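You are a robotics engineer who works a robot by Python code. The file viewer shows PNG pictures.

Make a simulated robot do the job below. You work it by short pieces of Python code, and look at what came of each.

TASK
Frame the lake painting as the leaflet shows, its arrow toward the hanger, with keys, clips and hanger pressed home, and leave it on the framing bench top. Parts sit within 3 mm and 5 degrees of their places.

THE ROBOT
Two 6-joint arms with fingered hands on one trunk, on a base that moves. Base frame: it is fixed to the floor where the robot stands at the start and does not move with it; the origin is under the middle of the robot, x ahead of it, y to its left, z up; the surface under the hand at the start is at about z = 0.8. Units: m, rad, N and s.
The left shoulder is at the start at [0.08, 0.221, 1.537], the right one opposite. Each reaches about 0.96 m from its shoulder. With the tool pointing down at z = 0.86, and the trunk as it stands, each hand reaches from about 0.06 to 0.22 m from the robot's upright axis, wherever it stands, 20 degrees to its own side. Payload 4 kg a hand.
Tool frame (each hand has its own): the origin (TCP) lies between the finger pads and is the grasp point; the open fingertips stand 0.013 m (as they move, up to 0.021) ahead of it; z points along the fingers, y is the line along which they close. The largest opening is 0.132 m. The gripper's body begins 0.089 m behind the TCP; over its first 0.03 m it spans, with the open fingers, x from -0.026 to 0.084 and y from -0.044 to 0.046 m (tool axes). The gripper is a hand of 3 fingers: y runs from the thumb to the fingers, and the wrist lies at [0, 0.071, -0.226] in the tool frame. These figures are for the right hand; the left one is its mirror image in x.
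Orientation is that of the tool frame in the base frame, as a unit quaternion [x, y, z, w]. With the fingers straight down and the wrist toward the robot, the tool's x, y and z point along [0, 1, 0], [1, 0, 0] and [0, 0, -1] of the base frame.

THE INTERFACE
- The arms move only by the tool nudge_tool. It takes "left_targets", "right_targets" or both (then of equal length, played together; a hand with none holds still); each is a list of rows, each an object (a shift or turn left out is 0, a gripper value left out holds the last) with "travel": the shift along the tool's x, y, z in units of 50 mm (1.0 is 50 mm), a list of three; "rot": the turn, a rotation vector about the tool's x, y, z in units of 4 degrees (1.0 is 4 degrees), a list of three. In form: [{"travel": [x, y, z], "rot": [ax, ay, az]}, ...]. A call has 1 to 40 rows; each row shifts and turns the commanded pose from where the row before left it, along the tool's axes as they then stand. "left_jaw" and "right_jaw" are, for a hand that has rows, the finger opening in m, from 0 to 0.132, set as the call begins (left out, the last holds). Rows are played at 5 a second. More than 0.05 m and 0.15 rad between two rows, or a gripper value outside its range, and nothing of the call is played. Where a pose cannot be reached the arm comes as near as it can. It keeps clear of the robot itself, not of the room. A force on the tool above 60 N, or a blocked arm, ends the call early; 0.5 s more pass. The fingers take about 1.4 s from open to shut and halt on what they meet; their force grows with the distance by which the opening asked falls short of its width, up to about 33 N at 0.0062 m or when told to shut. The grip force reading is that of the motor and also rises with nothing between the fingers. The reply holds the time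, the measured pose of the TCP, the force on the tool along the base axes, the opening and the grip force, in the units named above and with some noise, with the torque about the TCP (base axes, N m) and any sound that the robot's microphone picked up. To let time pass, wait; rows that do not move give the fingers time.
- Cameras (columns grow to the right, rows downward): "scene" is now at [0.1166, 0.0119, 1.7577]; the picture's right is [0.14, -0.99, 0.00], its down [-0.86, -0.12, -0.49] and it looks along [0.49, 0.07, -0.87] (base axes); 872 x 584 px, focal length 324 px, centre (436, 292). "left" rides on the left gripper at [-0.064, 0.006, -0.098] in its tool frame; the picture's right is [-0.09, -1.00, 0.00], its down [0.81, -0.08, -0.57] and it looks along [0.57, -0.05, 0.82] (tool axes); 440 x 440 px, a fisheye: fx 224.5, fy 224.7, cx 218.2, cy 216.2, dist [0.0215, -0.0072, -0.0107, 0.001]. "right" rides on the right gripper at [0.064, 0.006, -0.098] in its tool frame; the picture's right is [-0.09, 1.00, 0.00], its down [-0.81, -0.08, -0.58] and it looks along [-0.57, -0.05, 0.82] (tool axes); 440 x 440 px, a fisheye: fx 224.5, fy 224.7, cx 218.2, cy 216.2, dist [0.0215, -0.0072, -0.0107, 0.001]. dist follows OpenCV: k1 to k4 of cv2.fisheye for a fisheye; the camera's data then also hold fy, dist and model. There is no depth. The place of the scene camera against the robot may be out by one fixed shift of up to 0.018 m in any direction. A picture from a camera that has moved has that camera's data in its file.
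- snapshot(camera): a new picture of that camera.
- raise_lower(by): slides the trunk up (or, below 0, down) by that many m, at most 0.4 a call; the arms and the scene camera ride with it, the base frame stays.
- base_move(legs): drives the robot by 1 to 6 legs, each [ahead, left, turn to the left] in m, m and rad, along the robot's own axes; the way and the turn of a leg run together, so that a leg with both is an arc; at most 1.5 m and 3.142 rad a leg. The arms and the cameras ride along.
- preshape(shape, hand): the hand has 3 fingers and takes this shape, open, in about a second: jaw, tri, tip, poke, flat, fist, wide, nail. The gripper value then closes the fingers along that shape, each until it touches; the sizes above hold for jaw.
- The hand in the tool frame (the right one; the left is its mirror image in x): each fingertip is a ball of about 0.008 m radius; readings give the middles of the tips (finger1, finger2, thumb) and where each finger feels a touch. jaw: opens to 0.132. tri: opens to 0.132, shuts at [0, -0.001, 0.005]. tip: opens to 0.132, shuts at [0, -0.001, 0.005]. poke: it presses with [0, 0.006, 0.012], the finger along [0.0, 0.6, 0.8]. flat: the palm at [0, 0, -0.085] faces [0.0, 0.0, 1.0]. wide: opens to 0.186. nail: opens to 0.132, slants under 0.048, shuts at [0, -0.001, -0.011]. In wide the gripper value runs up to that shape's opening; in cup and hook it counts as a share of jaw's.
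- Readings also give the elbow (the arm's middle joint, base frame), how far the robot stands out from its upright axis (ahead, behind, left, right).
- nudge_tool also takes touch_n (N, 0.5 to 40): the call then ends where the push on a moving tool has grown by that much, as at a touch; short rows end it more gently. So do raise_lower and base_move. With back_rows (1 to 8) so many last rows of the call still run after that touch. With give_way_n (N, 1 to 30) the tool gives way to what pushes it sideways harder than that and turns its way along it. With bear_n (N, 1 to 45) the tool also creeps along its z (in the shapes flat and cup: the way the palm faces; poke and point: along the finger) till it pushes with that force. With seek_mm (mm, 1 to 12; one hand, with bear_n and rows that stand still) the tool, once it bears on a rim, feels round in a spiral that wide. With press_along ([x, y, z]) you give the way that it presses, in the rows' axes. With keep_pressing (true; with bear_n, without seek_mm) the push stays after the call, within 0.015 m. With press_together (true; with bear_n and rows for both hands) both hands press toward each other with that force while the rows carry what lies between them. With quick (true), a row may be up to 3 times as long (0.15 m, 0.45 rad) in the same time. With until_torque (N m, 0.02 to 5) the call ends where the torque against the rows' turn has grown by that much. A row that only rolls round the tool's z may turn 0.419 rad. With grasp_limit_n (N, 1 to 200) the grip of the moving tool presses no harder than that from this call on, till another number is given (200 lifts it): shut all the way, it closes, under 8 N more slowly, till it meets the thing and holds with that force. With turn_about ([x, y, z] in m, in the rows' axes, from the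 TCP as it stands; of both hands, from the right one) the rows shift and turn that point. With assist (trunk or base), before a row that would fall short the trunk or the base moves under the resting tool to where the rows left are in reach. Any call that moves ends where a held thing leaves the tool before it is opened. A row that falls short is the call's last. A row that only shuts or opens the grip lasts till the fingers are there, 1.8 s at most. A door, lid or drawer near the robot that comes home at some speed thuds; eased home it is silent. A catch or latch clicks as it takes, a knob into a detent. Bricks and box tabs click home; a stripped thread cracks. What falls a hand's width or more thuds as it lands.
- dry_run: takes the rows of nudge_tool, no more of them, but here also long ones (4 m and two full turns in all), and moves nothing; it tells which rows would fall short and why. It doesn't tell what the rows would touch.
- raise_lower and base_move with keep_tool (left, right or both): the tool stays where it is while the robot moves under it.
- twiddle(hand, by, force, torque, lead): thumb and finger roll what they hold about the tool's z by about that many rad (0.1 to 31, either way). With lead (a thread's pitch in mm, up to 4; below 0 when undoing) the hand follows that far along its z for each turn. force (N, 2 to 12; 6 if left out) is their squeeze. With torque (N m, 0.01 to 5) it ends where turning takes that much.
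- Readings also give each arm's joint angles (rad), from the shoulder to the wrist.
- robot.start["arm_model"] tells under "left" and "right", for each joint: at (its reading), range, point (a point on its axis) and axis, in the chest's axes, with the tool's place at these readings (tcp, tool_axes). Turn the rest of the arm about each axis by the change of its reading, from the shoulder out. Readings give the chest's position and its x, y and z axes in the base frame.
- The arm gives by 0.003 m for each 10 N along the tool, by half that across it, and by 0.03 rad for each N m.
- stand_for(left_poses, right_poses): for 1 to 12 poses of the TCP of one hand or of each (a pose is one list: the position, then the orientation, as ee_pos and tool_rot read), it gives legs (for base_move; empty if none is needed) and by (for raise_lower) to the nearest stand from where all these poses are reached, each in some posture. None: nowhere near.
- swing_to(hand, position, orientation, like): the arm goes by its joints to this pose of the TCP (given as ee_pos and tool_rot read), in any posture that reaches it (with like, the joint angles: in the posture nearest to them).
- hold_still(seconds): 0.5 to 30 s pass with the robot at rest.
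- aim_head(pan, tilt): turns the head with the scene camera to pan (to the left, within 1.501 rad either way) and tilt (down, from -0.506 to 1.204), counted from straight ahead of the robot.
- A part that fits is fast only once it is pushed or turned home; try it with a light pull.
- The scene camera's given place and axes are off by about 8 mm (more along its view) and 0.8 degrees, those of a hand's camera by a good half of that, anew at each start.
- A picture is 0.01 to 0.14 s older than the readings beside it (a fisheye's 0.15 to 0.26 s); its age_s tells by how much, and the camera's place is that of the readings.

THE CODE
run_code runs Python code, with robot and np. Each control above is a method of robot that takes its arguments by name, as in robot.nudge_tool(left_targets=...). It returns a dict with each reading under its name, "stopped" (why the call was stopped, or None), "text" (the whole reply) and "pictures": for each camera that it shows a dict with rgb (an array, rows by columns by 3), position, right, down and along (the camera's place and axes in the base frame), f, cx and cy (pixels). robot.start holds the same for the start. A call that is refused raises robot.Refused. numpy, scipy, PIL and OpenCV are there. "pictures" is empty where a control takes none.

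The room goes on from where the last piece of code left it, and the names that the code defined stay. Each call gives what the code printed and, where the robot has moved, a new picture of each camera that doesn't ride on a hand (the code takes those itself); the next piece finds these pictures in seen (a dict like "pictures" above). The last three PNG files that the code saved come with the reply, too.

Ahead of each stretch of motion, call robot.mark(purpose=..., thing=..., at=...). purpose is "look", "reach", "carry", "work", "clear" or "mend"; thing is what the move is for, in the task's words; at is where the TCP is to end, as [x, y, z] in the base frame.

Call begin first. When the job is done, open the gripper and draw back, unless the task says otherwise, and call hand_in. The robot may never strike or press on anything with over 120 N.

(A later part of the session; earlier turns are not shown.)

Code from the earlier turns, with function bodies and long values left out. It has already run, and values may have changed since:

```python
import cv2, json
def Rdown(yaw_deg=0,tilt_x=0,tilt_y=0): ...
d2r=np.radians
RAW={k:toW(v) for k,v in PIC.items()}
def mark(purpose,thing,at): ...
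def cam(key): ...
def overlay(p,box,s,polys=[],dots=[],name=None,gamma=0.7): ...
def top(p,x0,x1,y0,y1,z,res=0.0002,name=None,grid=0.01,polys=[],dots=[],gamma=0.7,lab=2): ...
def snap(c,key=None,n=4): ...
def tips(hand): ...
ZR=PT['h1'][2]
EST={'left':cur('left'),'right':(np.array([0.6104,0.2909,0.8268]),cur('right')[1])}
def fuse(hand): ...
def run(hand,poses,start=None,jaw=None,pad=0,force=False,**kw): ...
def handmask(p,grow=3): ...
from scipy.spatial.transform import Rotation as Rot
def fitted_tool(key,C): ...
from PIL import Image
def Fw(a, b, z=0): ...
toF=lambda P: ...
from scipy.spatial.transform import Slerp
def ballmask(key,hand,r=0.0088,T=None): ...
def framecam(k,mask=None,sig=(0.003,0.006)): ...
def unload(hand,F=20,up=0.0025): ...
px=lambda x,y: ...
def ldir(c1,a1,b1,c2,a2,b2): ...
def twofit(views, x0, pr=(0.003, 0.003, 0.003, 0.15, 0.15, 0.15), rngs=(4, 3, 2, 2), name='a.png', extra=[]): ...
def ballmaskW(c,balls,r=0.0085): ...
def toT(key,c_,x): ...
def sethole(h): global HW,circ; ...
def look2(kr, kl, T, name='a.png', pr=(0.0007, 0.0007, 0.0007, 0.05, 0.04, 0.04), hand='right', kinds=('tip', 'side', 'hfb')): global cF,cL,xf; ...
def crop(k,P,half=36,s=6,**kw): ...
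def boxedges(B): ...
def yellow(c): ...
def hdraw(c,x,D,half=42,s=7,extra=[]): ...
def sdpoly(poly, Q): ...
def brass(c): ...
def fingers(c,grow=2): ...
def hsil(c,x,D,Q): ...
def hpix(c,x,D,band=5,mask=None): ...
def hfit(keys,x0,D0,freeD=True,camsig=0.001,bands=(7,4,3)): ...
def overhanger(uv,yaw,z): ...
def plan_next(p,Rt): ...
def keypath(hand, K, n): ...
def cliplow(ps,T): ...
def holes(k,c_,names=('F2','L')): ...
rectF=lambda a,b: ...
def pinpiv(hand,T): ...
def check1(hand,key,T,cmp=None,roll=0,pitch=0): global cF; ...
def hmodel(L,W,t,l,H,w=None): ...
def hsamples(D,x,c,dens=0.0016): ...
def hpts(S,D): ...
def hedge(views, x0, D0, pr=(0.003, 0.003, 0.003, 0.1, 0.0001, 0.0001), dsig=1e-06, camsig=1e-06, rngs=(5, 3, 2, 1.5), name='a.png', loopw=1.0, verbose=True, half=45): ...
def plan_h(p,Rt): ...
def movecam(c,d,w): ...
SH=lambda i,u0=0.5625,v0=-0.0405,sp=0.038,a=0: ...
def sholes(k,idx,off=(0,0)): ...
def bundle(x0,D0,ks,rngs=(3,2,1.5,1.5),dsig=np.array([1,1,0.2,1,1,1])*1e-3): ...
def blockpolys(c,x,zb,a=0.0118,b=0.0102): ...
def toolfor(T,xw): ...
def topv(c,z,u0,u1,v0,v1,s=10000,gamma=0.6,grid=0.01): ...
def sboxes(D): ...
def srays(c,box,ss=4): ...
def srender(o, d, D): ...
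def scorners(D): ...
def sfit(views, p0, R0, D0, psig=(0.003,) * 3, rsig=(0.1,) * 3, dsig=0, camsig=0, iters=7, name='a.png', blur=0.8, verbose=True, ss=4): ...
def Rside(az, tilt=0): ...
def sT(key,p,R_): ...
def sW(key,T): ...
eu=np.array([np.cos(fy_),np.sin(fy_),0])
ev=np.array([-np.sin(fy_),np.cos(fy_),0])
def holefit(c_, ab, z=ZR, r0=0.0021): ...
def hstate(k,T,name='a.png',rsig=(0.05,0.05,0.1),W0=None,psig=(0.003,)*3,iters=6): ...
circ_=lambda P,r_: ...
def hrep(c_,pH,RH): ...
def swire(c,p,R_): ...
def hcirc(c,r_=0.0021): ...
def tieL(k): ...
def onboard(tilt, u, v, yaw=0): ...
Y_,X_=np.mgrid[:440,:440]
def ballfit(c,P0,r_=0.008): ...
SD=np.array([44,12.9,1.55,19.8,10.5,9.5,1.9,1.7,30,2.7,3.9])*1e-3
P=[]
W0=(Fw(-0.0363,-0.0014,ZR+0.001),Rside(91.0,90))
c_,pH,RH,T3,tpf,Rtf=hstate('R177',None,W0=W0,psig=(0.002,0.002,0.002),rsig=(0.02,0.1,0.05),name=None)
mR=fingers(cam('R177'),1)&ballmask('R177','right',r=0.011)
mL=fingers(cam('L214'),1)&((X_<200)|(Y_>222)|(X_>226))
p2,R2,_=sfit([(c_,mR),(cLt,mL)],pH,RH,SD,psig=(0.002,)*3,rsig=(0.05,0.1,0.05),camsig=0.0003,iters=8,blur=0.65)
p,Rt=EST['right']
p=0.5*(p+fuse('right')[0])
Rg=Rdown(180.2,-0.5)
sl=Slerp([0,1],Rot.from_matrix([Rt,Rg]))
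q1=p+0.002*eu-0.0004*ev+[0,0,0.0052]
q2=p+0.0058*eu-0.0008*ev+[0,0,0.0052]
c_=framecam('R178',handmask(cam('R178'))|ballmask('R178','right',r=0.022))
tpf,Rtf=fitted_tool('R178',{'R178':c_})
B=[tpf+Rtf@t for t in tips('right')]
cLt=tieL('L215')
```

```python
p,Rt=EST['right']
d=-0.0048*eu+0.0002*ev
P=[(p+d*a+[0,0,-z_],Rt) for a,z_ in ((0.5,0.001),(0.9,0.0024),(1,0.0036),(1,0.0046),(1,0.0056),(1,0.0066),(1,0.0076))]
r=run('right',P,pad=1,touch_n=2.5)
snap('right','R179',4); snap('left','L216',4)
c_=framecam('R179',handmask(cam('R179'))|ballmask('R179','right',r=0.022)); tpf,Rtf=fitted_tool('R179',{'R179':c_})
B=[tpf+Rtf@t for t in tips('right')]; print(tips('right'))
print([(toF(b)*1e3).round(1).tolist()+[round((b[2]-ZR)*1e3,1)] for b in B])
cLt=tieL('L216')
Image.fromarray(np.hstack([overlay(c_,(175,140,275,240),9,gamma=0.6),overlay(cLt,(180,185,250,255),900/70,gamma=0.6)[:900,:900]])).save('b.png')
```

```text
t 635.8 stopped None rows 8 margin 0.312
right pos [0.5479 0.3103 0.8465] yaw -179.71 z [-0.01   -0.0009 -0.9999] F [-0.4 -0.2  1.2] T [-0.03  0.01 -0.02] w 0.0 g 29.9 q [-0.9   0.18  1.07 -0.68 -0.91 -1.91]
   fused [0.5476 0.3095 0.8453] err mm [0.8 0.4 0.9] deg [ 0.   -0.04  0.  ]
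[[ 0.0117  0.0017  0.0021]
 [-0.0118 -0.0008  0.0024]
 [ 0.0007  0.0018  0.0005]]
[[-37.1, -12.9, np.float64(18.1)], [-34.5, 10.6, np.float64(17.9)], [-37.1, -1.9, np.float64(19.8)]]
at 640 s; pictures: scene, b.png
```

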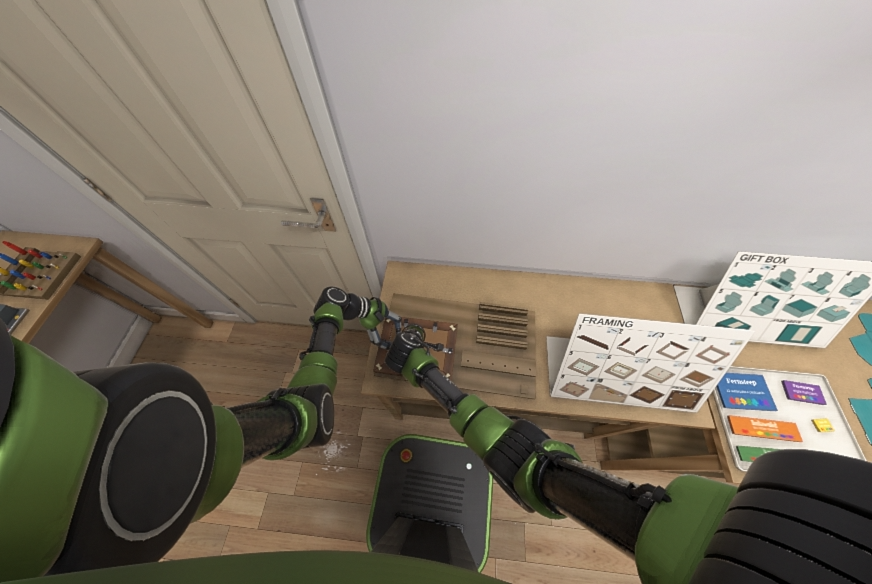

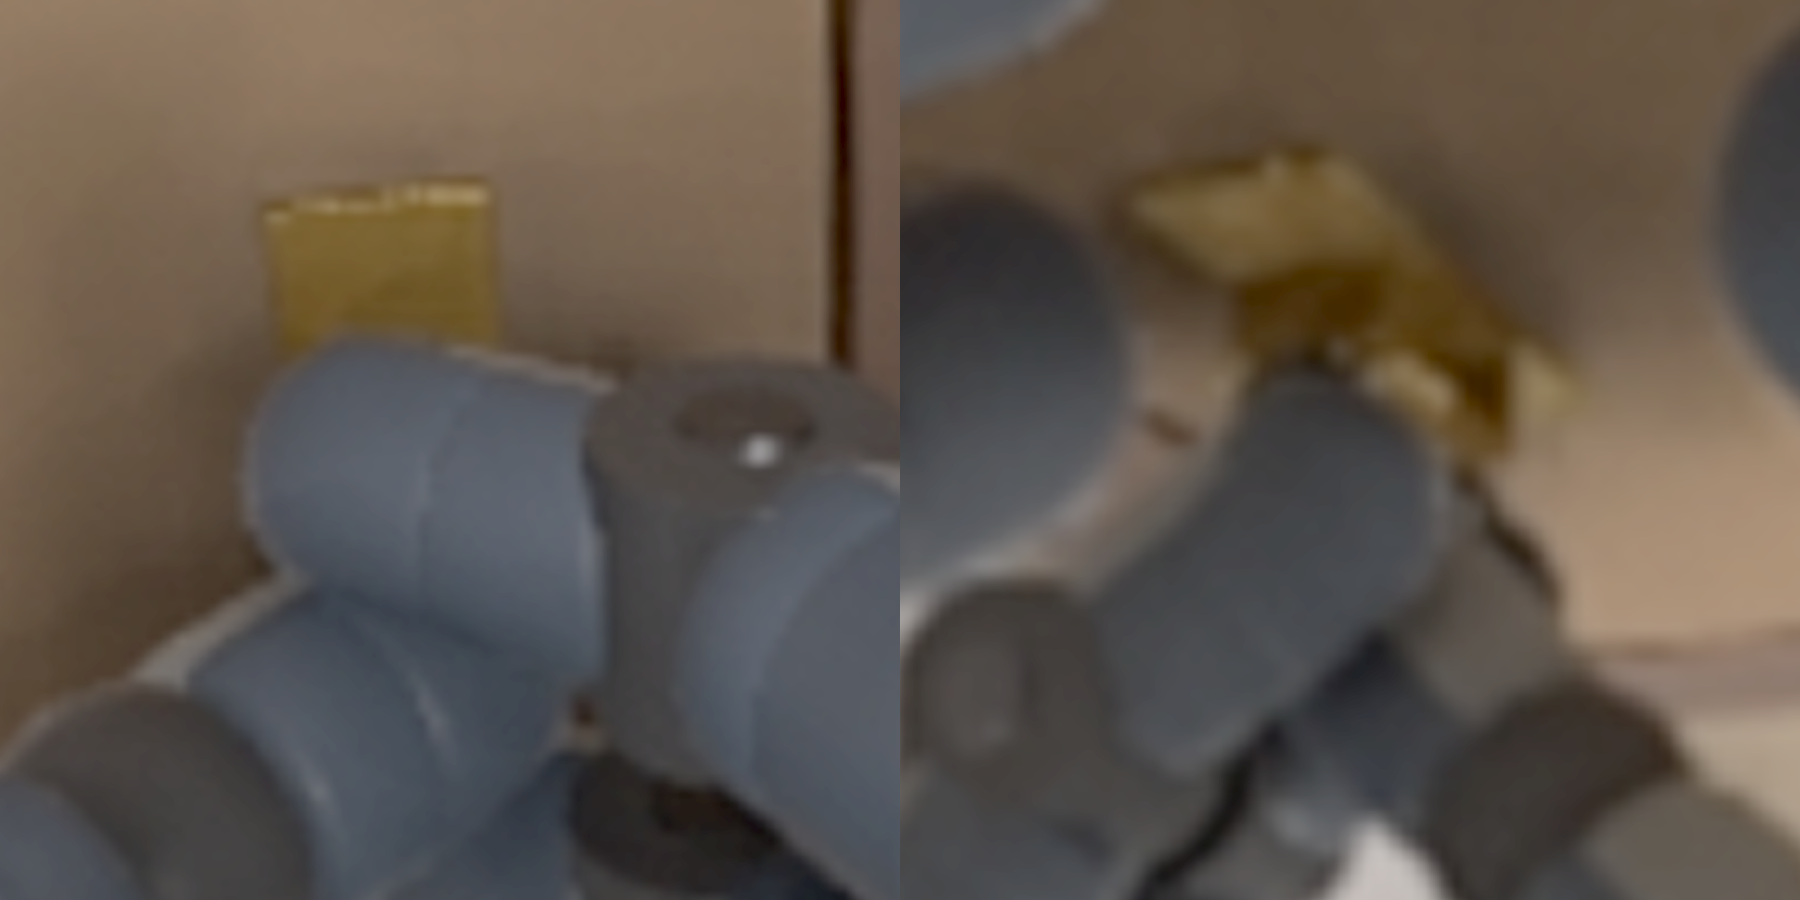

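```python
p,Rt=EST['right']
mark('work','hanger',p-[0,0,0.002])
r=run('right',[EST['right']]*9,bear_n=20)
print(r['text'].split('\n')[-4:])
snap('right','R180',3); snap('left','L217',3); print(tips('right'))
cLt=tieL('L217')
Image.fromarray(np.hstack([overlay(cam('R180'),(175,140,275,240),9,gamma=0.6),overlay(cLt,(180,185,250,255),900/70,gamma=0.6)[:900,:900]])).save('b.png')
```

```text
t 642.3 stopped None rows 9 margin 0.311
  | heard: snap
right pos [0.5467 0.3107 0.8439] yaw -179.54 z [-0.0057  0.0003 -1.    ] F [-5.7 -2.2 19.2] T [ 0.01 -0.01  0.01] w 0.0 g 30.1 q [-0.9   0.19  1.05 -0.7  -0.89 -1.89]
   fused [0.5463 0.3103 0.843 ] err mm [-0.6  1.1 -1.5] deg [ 0.13 -0.42  0.19]
['chest position: [0.1123, 0.2166, 1.5776]', 'chest axes: [[0.9936, 0.1129, 0.0001], [-0.1129, 0.9936, -0.0002], [-0.0001, 0.0002, 1.0]]', 'head pan, tilt: [0.138, 1.052]', 'heard: snap']
[[ 0.0115  0.0001  0.0006]
 [-0.0121 -0.0016  0.0007]
 [ 0.      0.0034 -0.0009]]
at 642 s; pictures: scene, b.png
```

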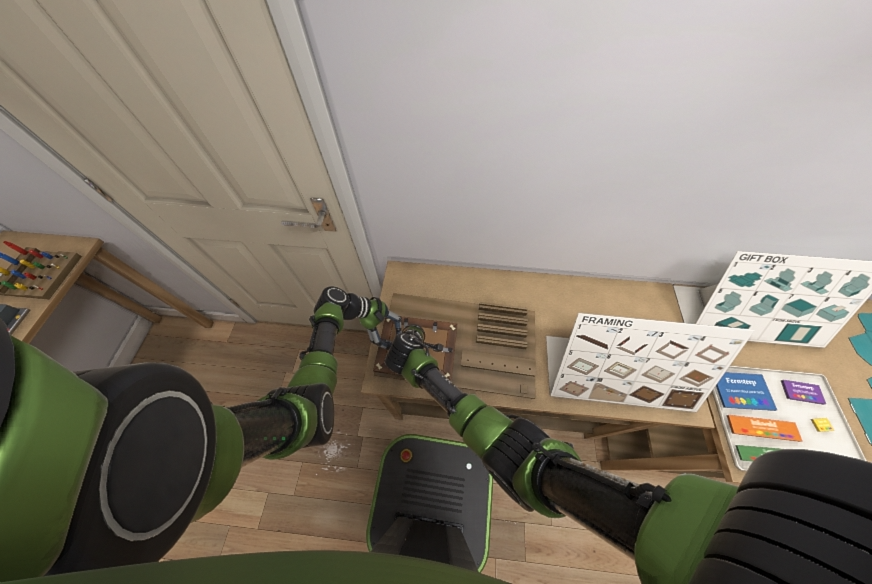

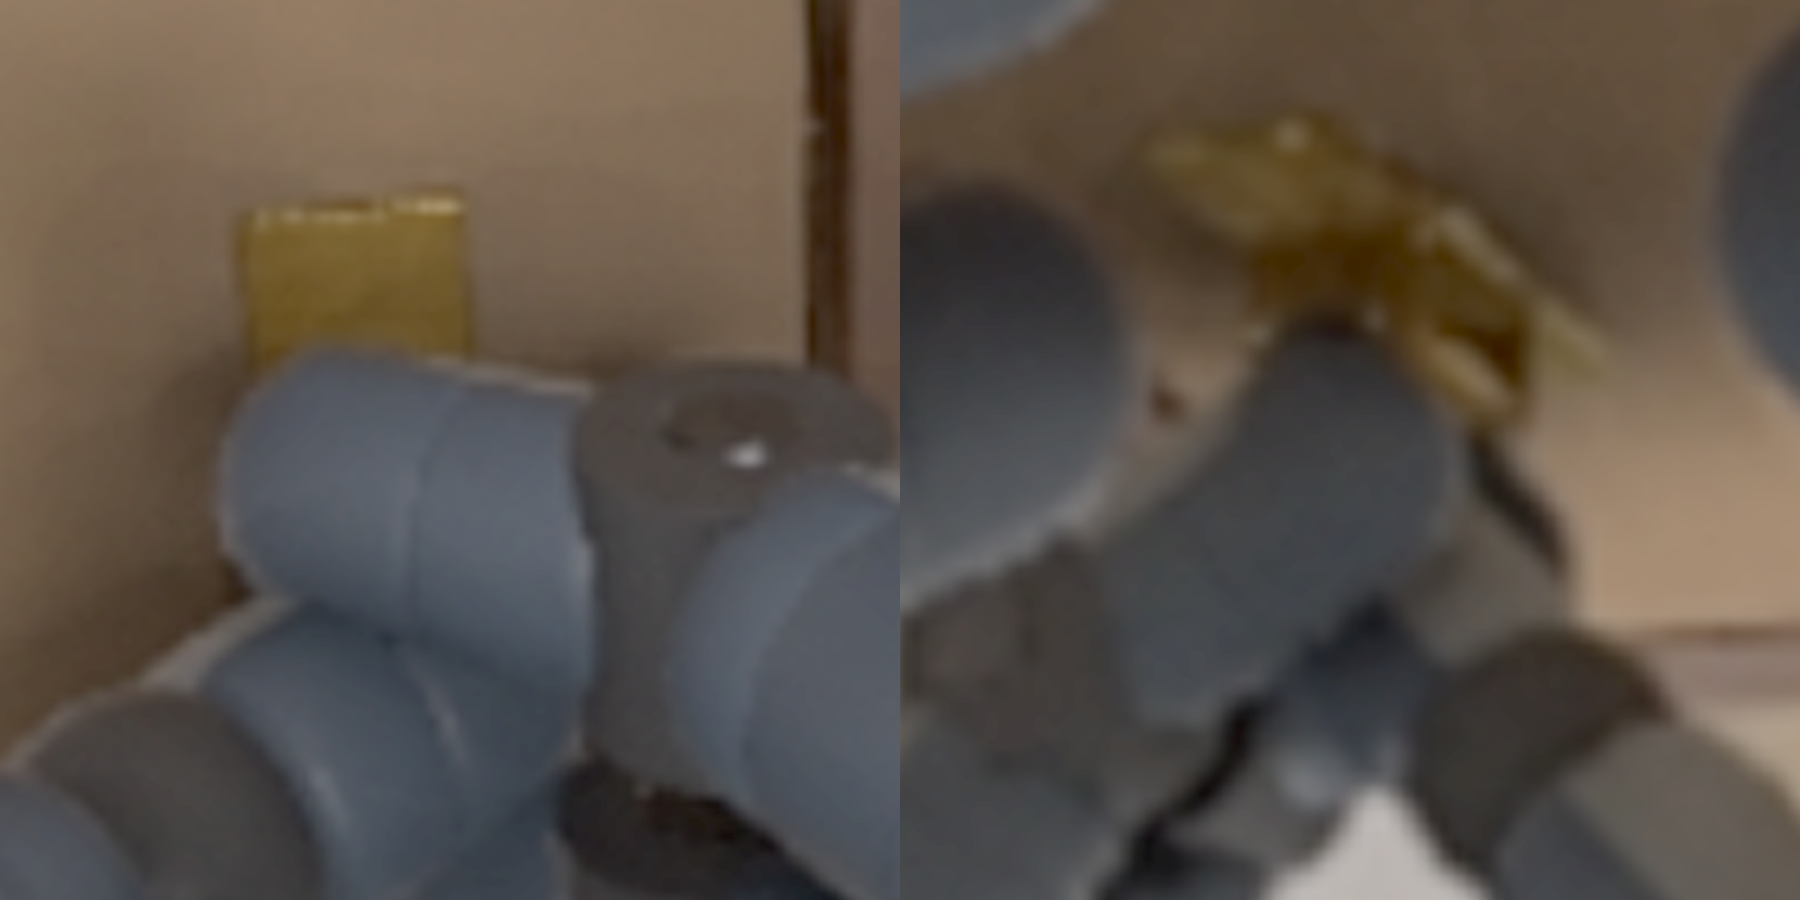

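```python
p,Rt=EST['right']; mark('clear','hanger',p+[0,0,0.025])
unload('right',F=15,up=0.004)
p,Rt=EST['right']
r=run('right',[(p+[0,0,d_],Rt) for d_ in (0.005,0.012,0.019,0.022)],jaw=0.04,pad=3)
snap('right','R181',6); snap('left','L218',6); cS=snap('scene','S66',3)
W0=(Fw(-0.0363,-0.0014,ZR+0.0005),Rside(91.0,90))
c_,pH,RH,T3,tpf,Rtf=hstate('R181',None,W0=W0,psig=(0.002,0.002,0.002),rsig=(0.02,0.1,0.05),name=None)
cLf2=framecam('L218',handmask(cam('L218'))); 
Image.fromarray(np.hstack([cv2.resize(cam('R181')['rgb'],(880,880),interpolation=cv2.INTER_CUBIC),cv2.resize(cam('L218')['rgb'],(880,880),interpolation=cv2.INTER_CUBIC)])).save('a.png')
Image.fromarray(np.hstack([overlay(cam(k),(180,185,250,255),9,gamma=0.6) for k in('L214','L217','L218')])).save('b.png')
s0=robot.start['pictures']['scene']; Image.fromarray(cv2.resize(s0['rgb'],None,fx=2,fy=2,interpolation=cv2.INTER_CUBIC)).save('c.png')
```

```text
t 643.4 stopped None rows 2 margin 0.288
right pos [0.5458 0.3103 0.8467] yaw -179.71 z [-0.01   -0.0009 -0.9999] F [0.8 0.3 0.6] T [-0.03 -0.01 -0.01] w 0.0 g 30.1 q [-0.9   0.18  1.08 -0.69 -0.91 -1.91]
   fused [0.5456 0.309  0.8454] err mm [-0.7 -1.2 -1.5] deg [-0.15  0.31 -0.12]
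t 644.9 stopped None rows 7 margin 0.337
right pos [0.5476 0.3118 0.868 ] yaw -179.71 z [-0.01   -0.0009 -0.9999] F [ 0.5 -1.  -0.1] T [0.01 0.02 0.  ] w 0.0396 g 0.0 q [-0.9   0.16  1.18 -0.65 -0.96 -1.96]
   fused [0.5474 0.3112 0.8674] err mm [ 1.2  1.  -1.6] deg [-0.12  0.34 -0.09]
pos [0.5437 0.313  0.8223] sd [0.12 0.34 0.69] [0.8 1.3 0.5] rms 0.40 long az 91.4 el -0.5 loop el 85.7  
tool [0.5435 0.3132 0.8659] yaw 180.96 [-0.008  0.004 -1.   ] cam shift [-3.1  1.9 -1.3] in tool [ 0.3 -0.5 43.5]
at 645 s; pictures: scene, a.png, b.png, c.png
```

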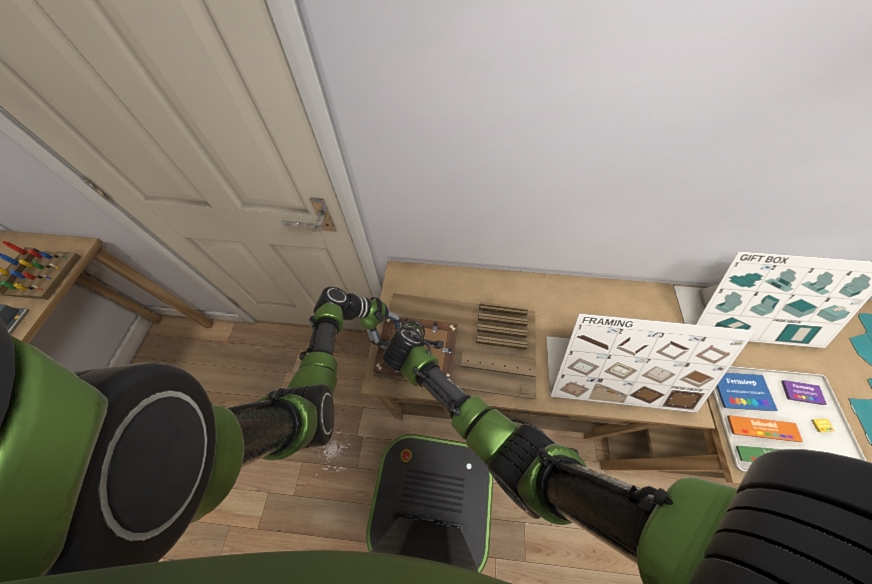

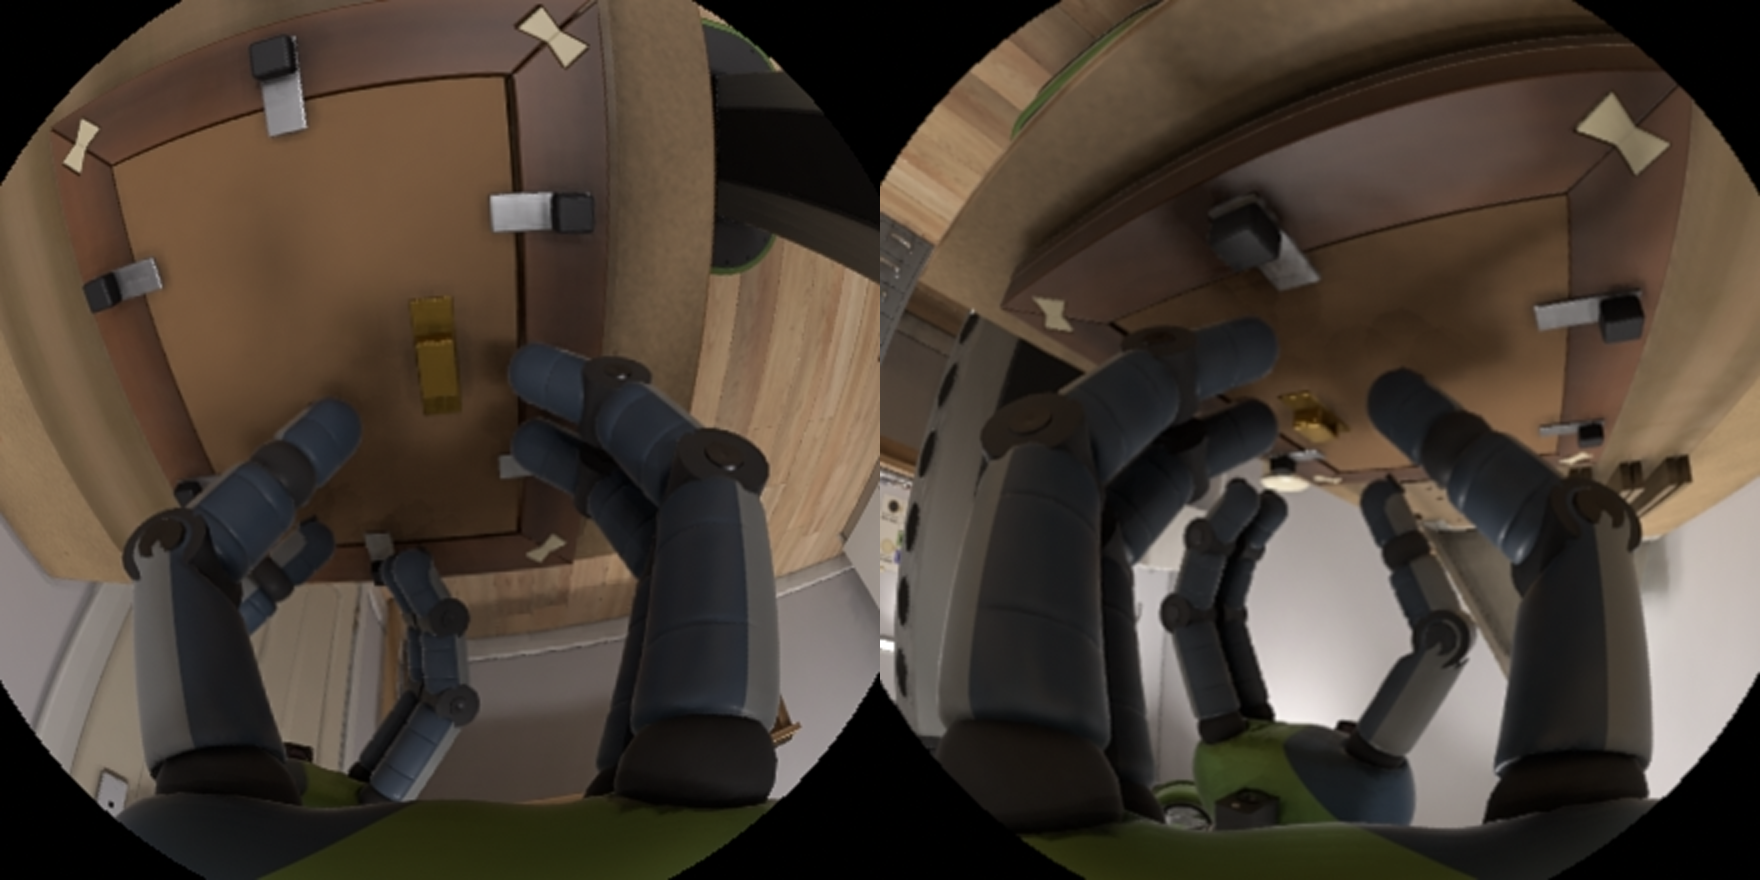

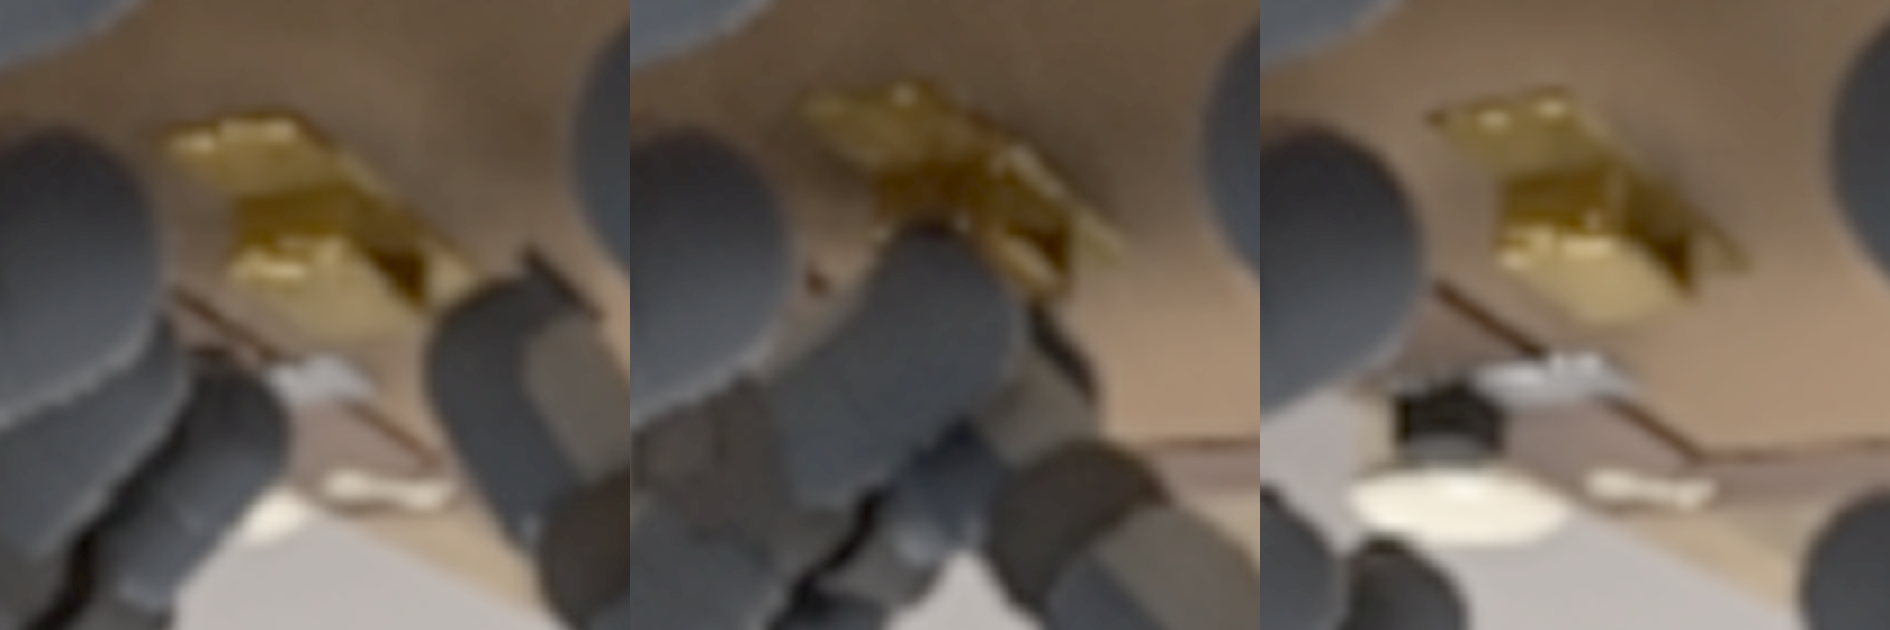

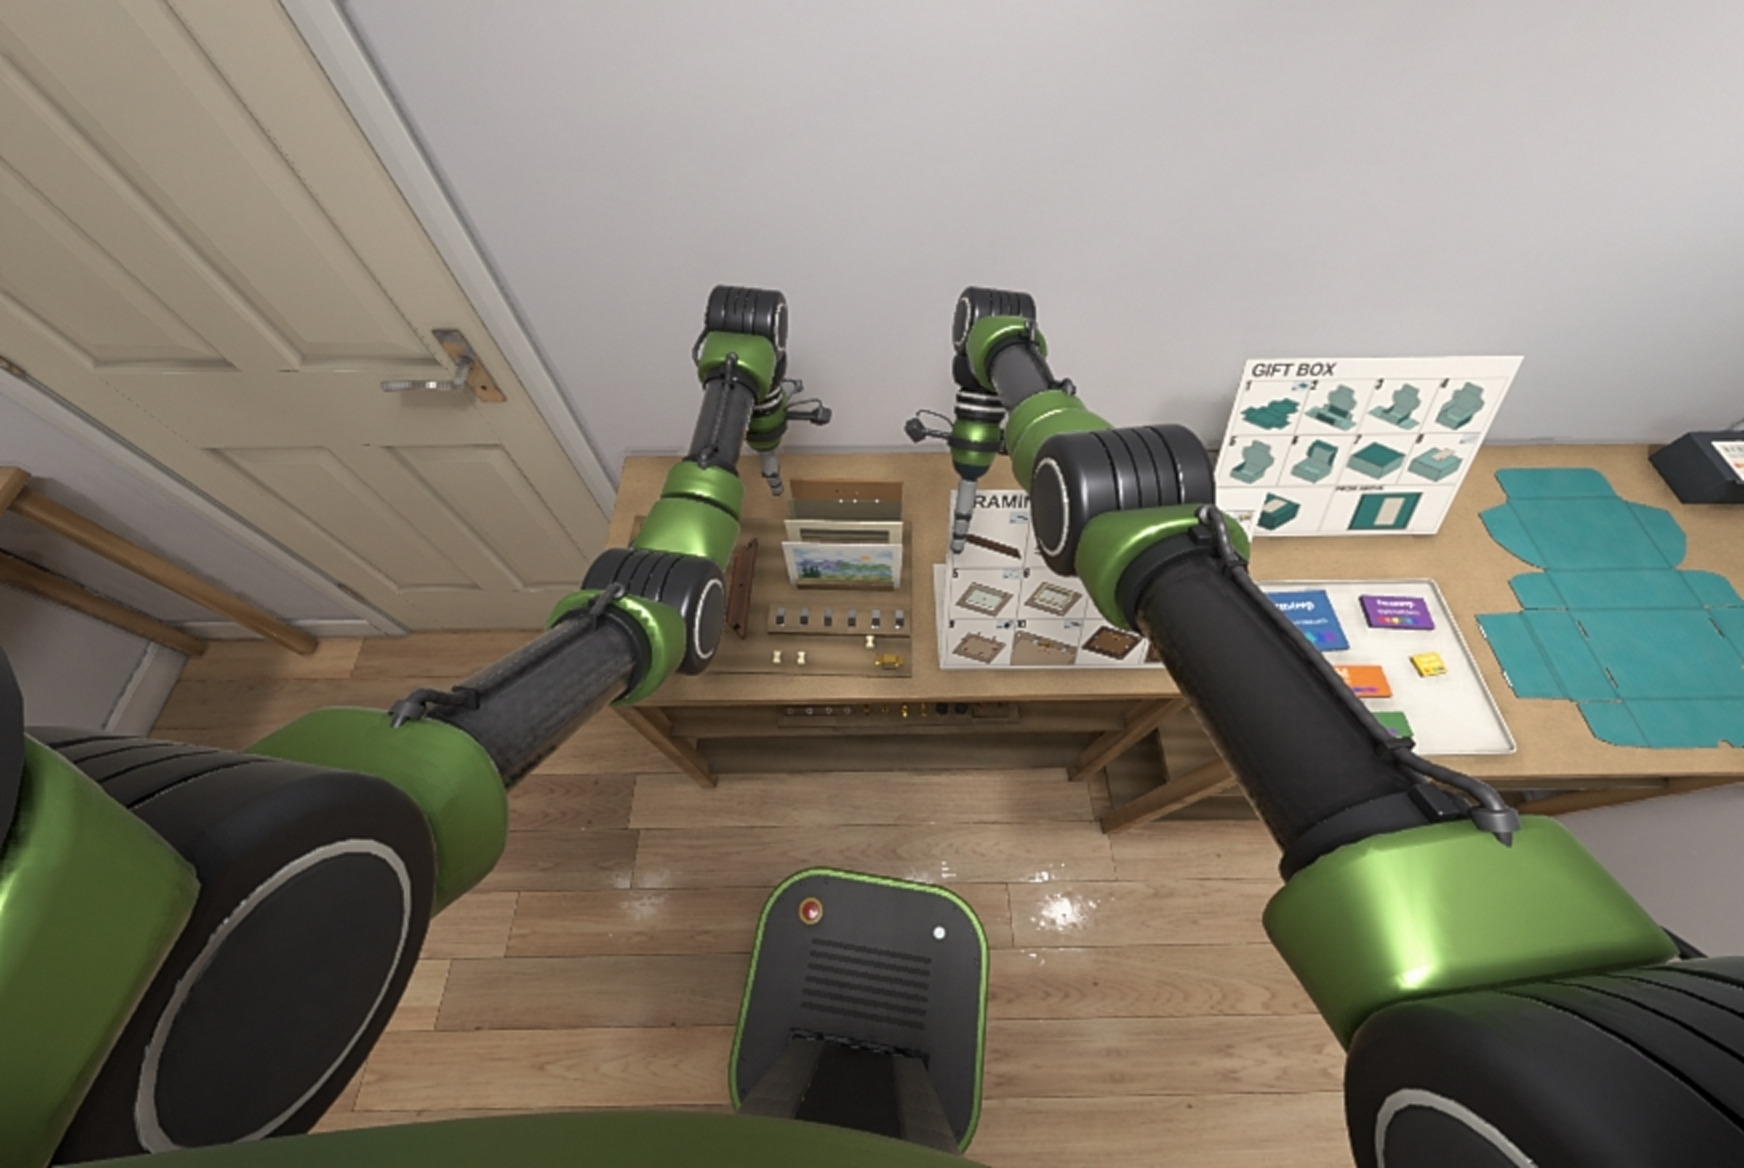

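```python
im=top(cam('S64'),0.38,1.0,-0.62,0.56,0.80,res=0.0007,grid=0.05,lab=2,name='a.png',gamma=0.8)
Image.fromarray(overlay(cam('S66'),(540,305,760,420),8.5,gamma=1.0)).save('b.png')
print(sorted([k for k in RAW if k[0]=='S'],key=lambda s:int(s[1:]) if s[1:].isdigit() else -1))
import os; print([f for f in os.listdir('.') if f.endswith('.png')])
```

```text
['S0', 'S1', 'S2', 'S3', 'S30', 'S31', 'S32', 'S33', 'S34', 'S35', 'S36', 'S37', 'S38', 'S39', 'S40', 'S41', 'S42', 'S43', 'S44', 'S45', 'S46', 'S47', 'S48', 'S49', 'S50', 'S51', 'S52', 'S53', 'S54', 'S55', 'S56', 'S57', 'S58', 'S59', 'S60', 'S61', 'S62', 'S63', 'S64', 'S65', 'S66']
['or.png', 'L22.png', 'R22.png', 'r.png', 'L23.png', 'L31.png', 'ol.png', 'a.png', 'c.png', 'S30.png', 's.png', 's59.png', 'L20.png', 'd.png', 'l.png', 'z.png', 'L37.png', 'L42.png', 'L45.png', 's59z.png', 'o2.png', 'L39.png', 'o.png', 'f.png', 'b.png', 'L51.png']
at 645 s; pictures: a.png, b.png
```

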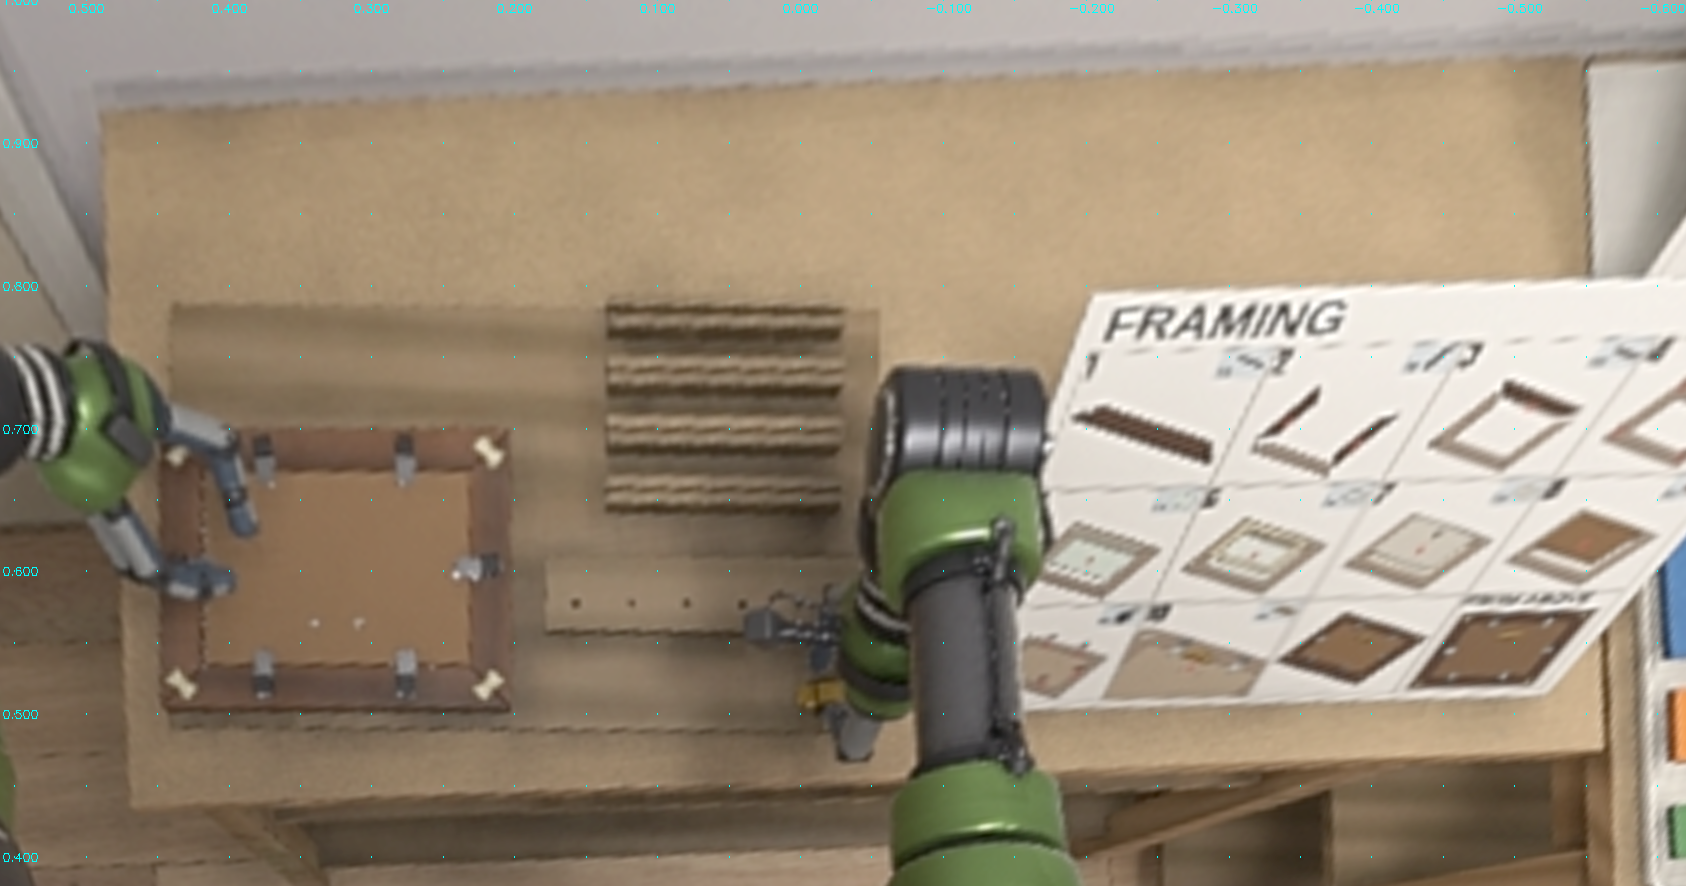

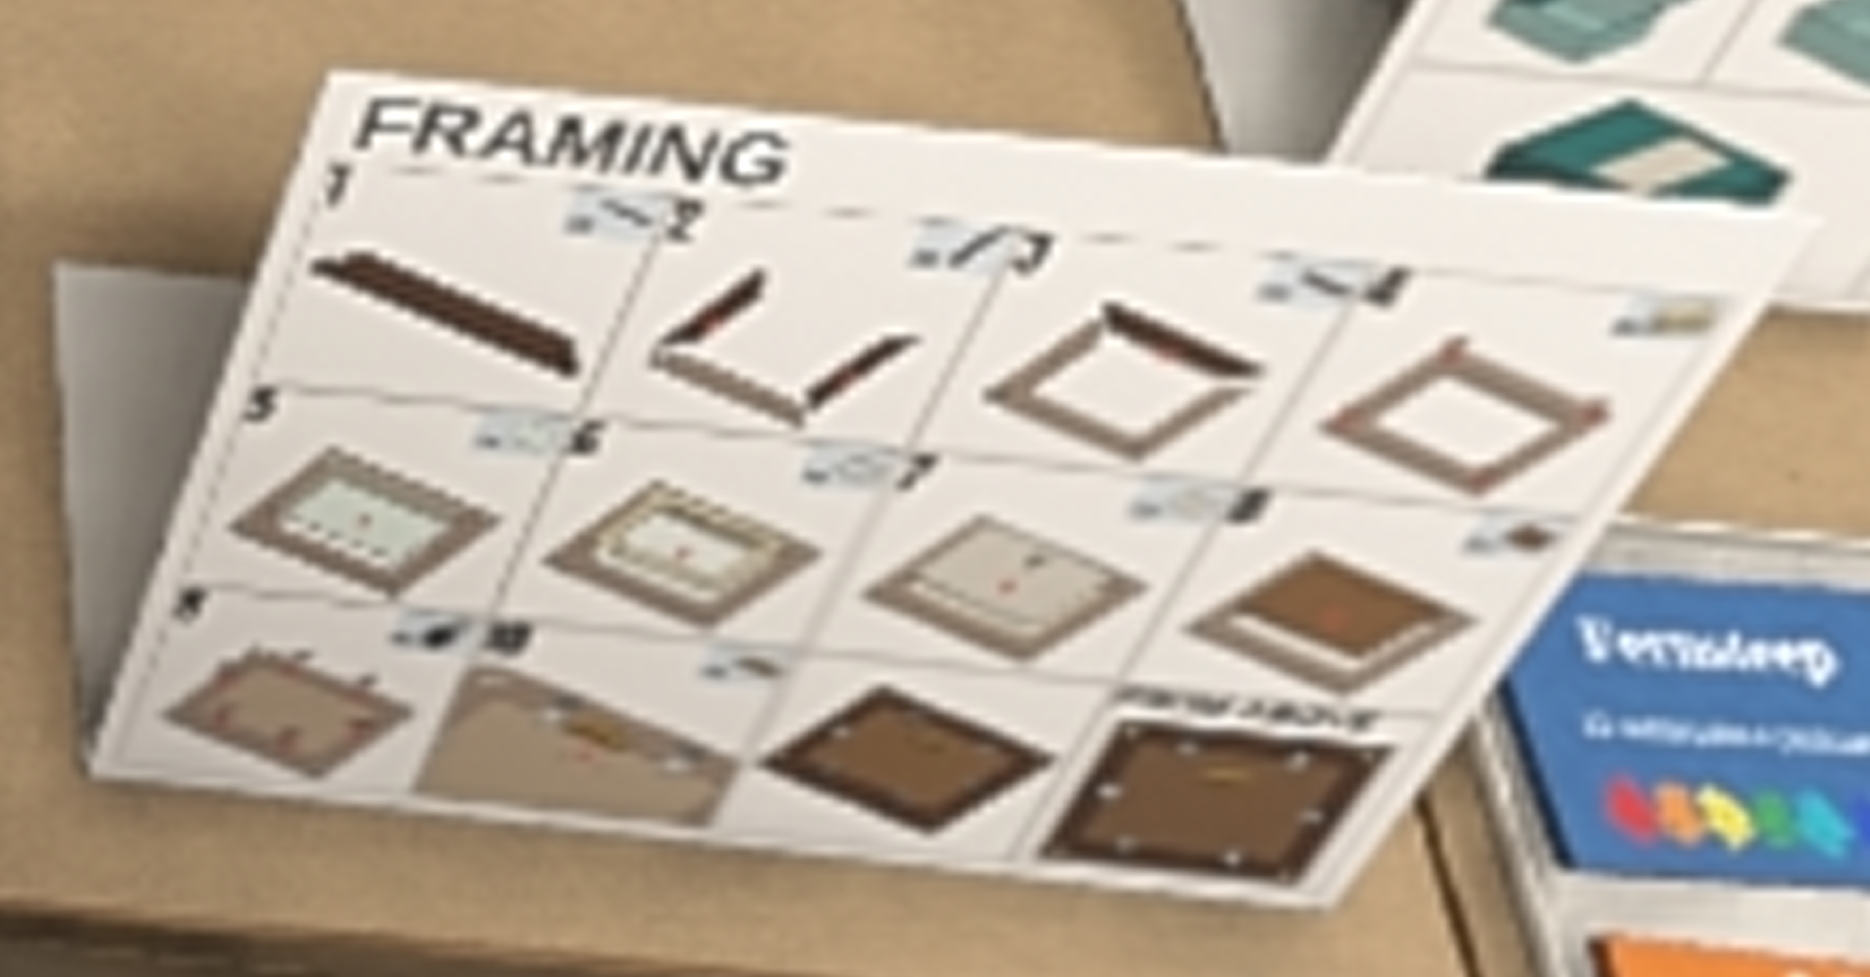

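```python
c=cam('S66')
Image.fromarray(overlay(c,(120,240,420,360),6,gamma=0.9)).save('a.png')
top(c,0.6,1.2,0.3,1.6,0.0,res=0.0008,grid=0.05,lab=2,name='b.png',gamma=0.8)
c0=cam('S0'); top(c0,0.38,1.0,-0.2,0.56,0.807,res=0.0006,grid=0.05,lab=2,name='c.png',gamma=0.8);
```

```text
at 645 s; pictures: a.png, b.png, c.png
```

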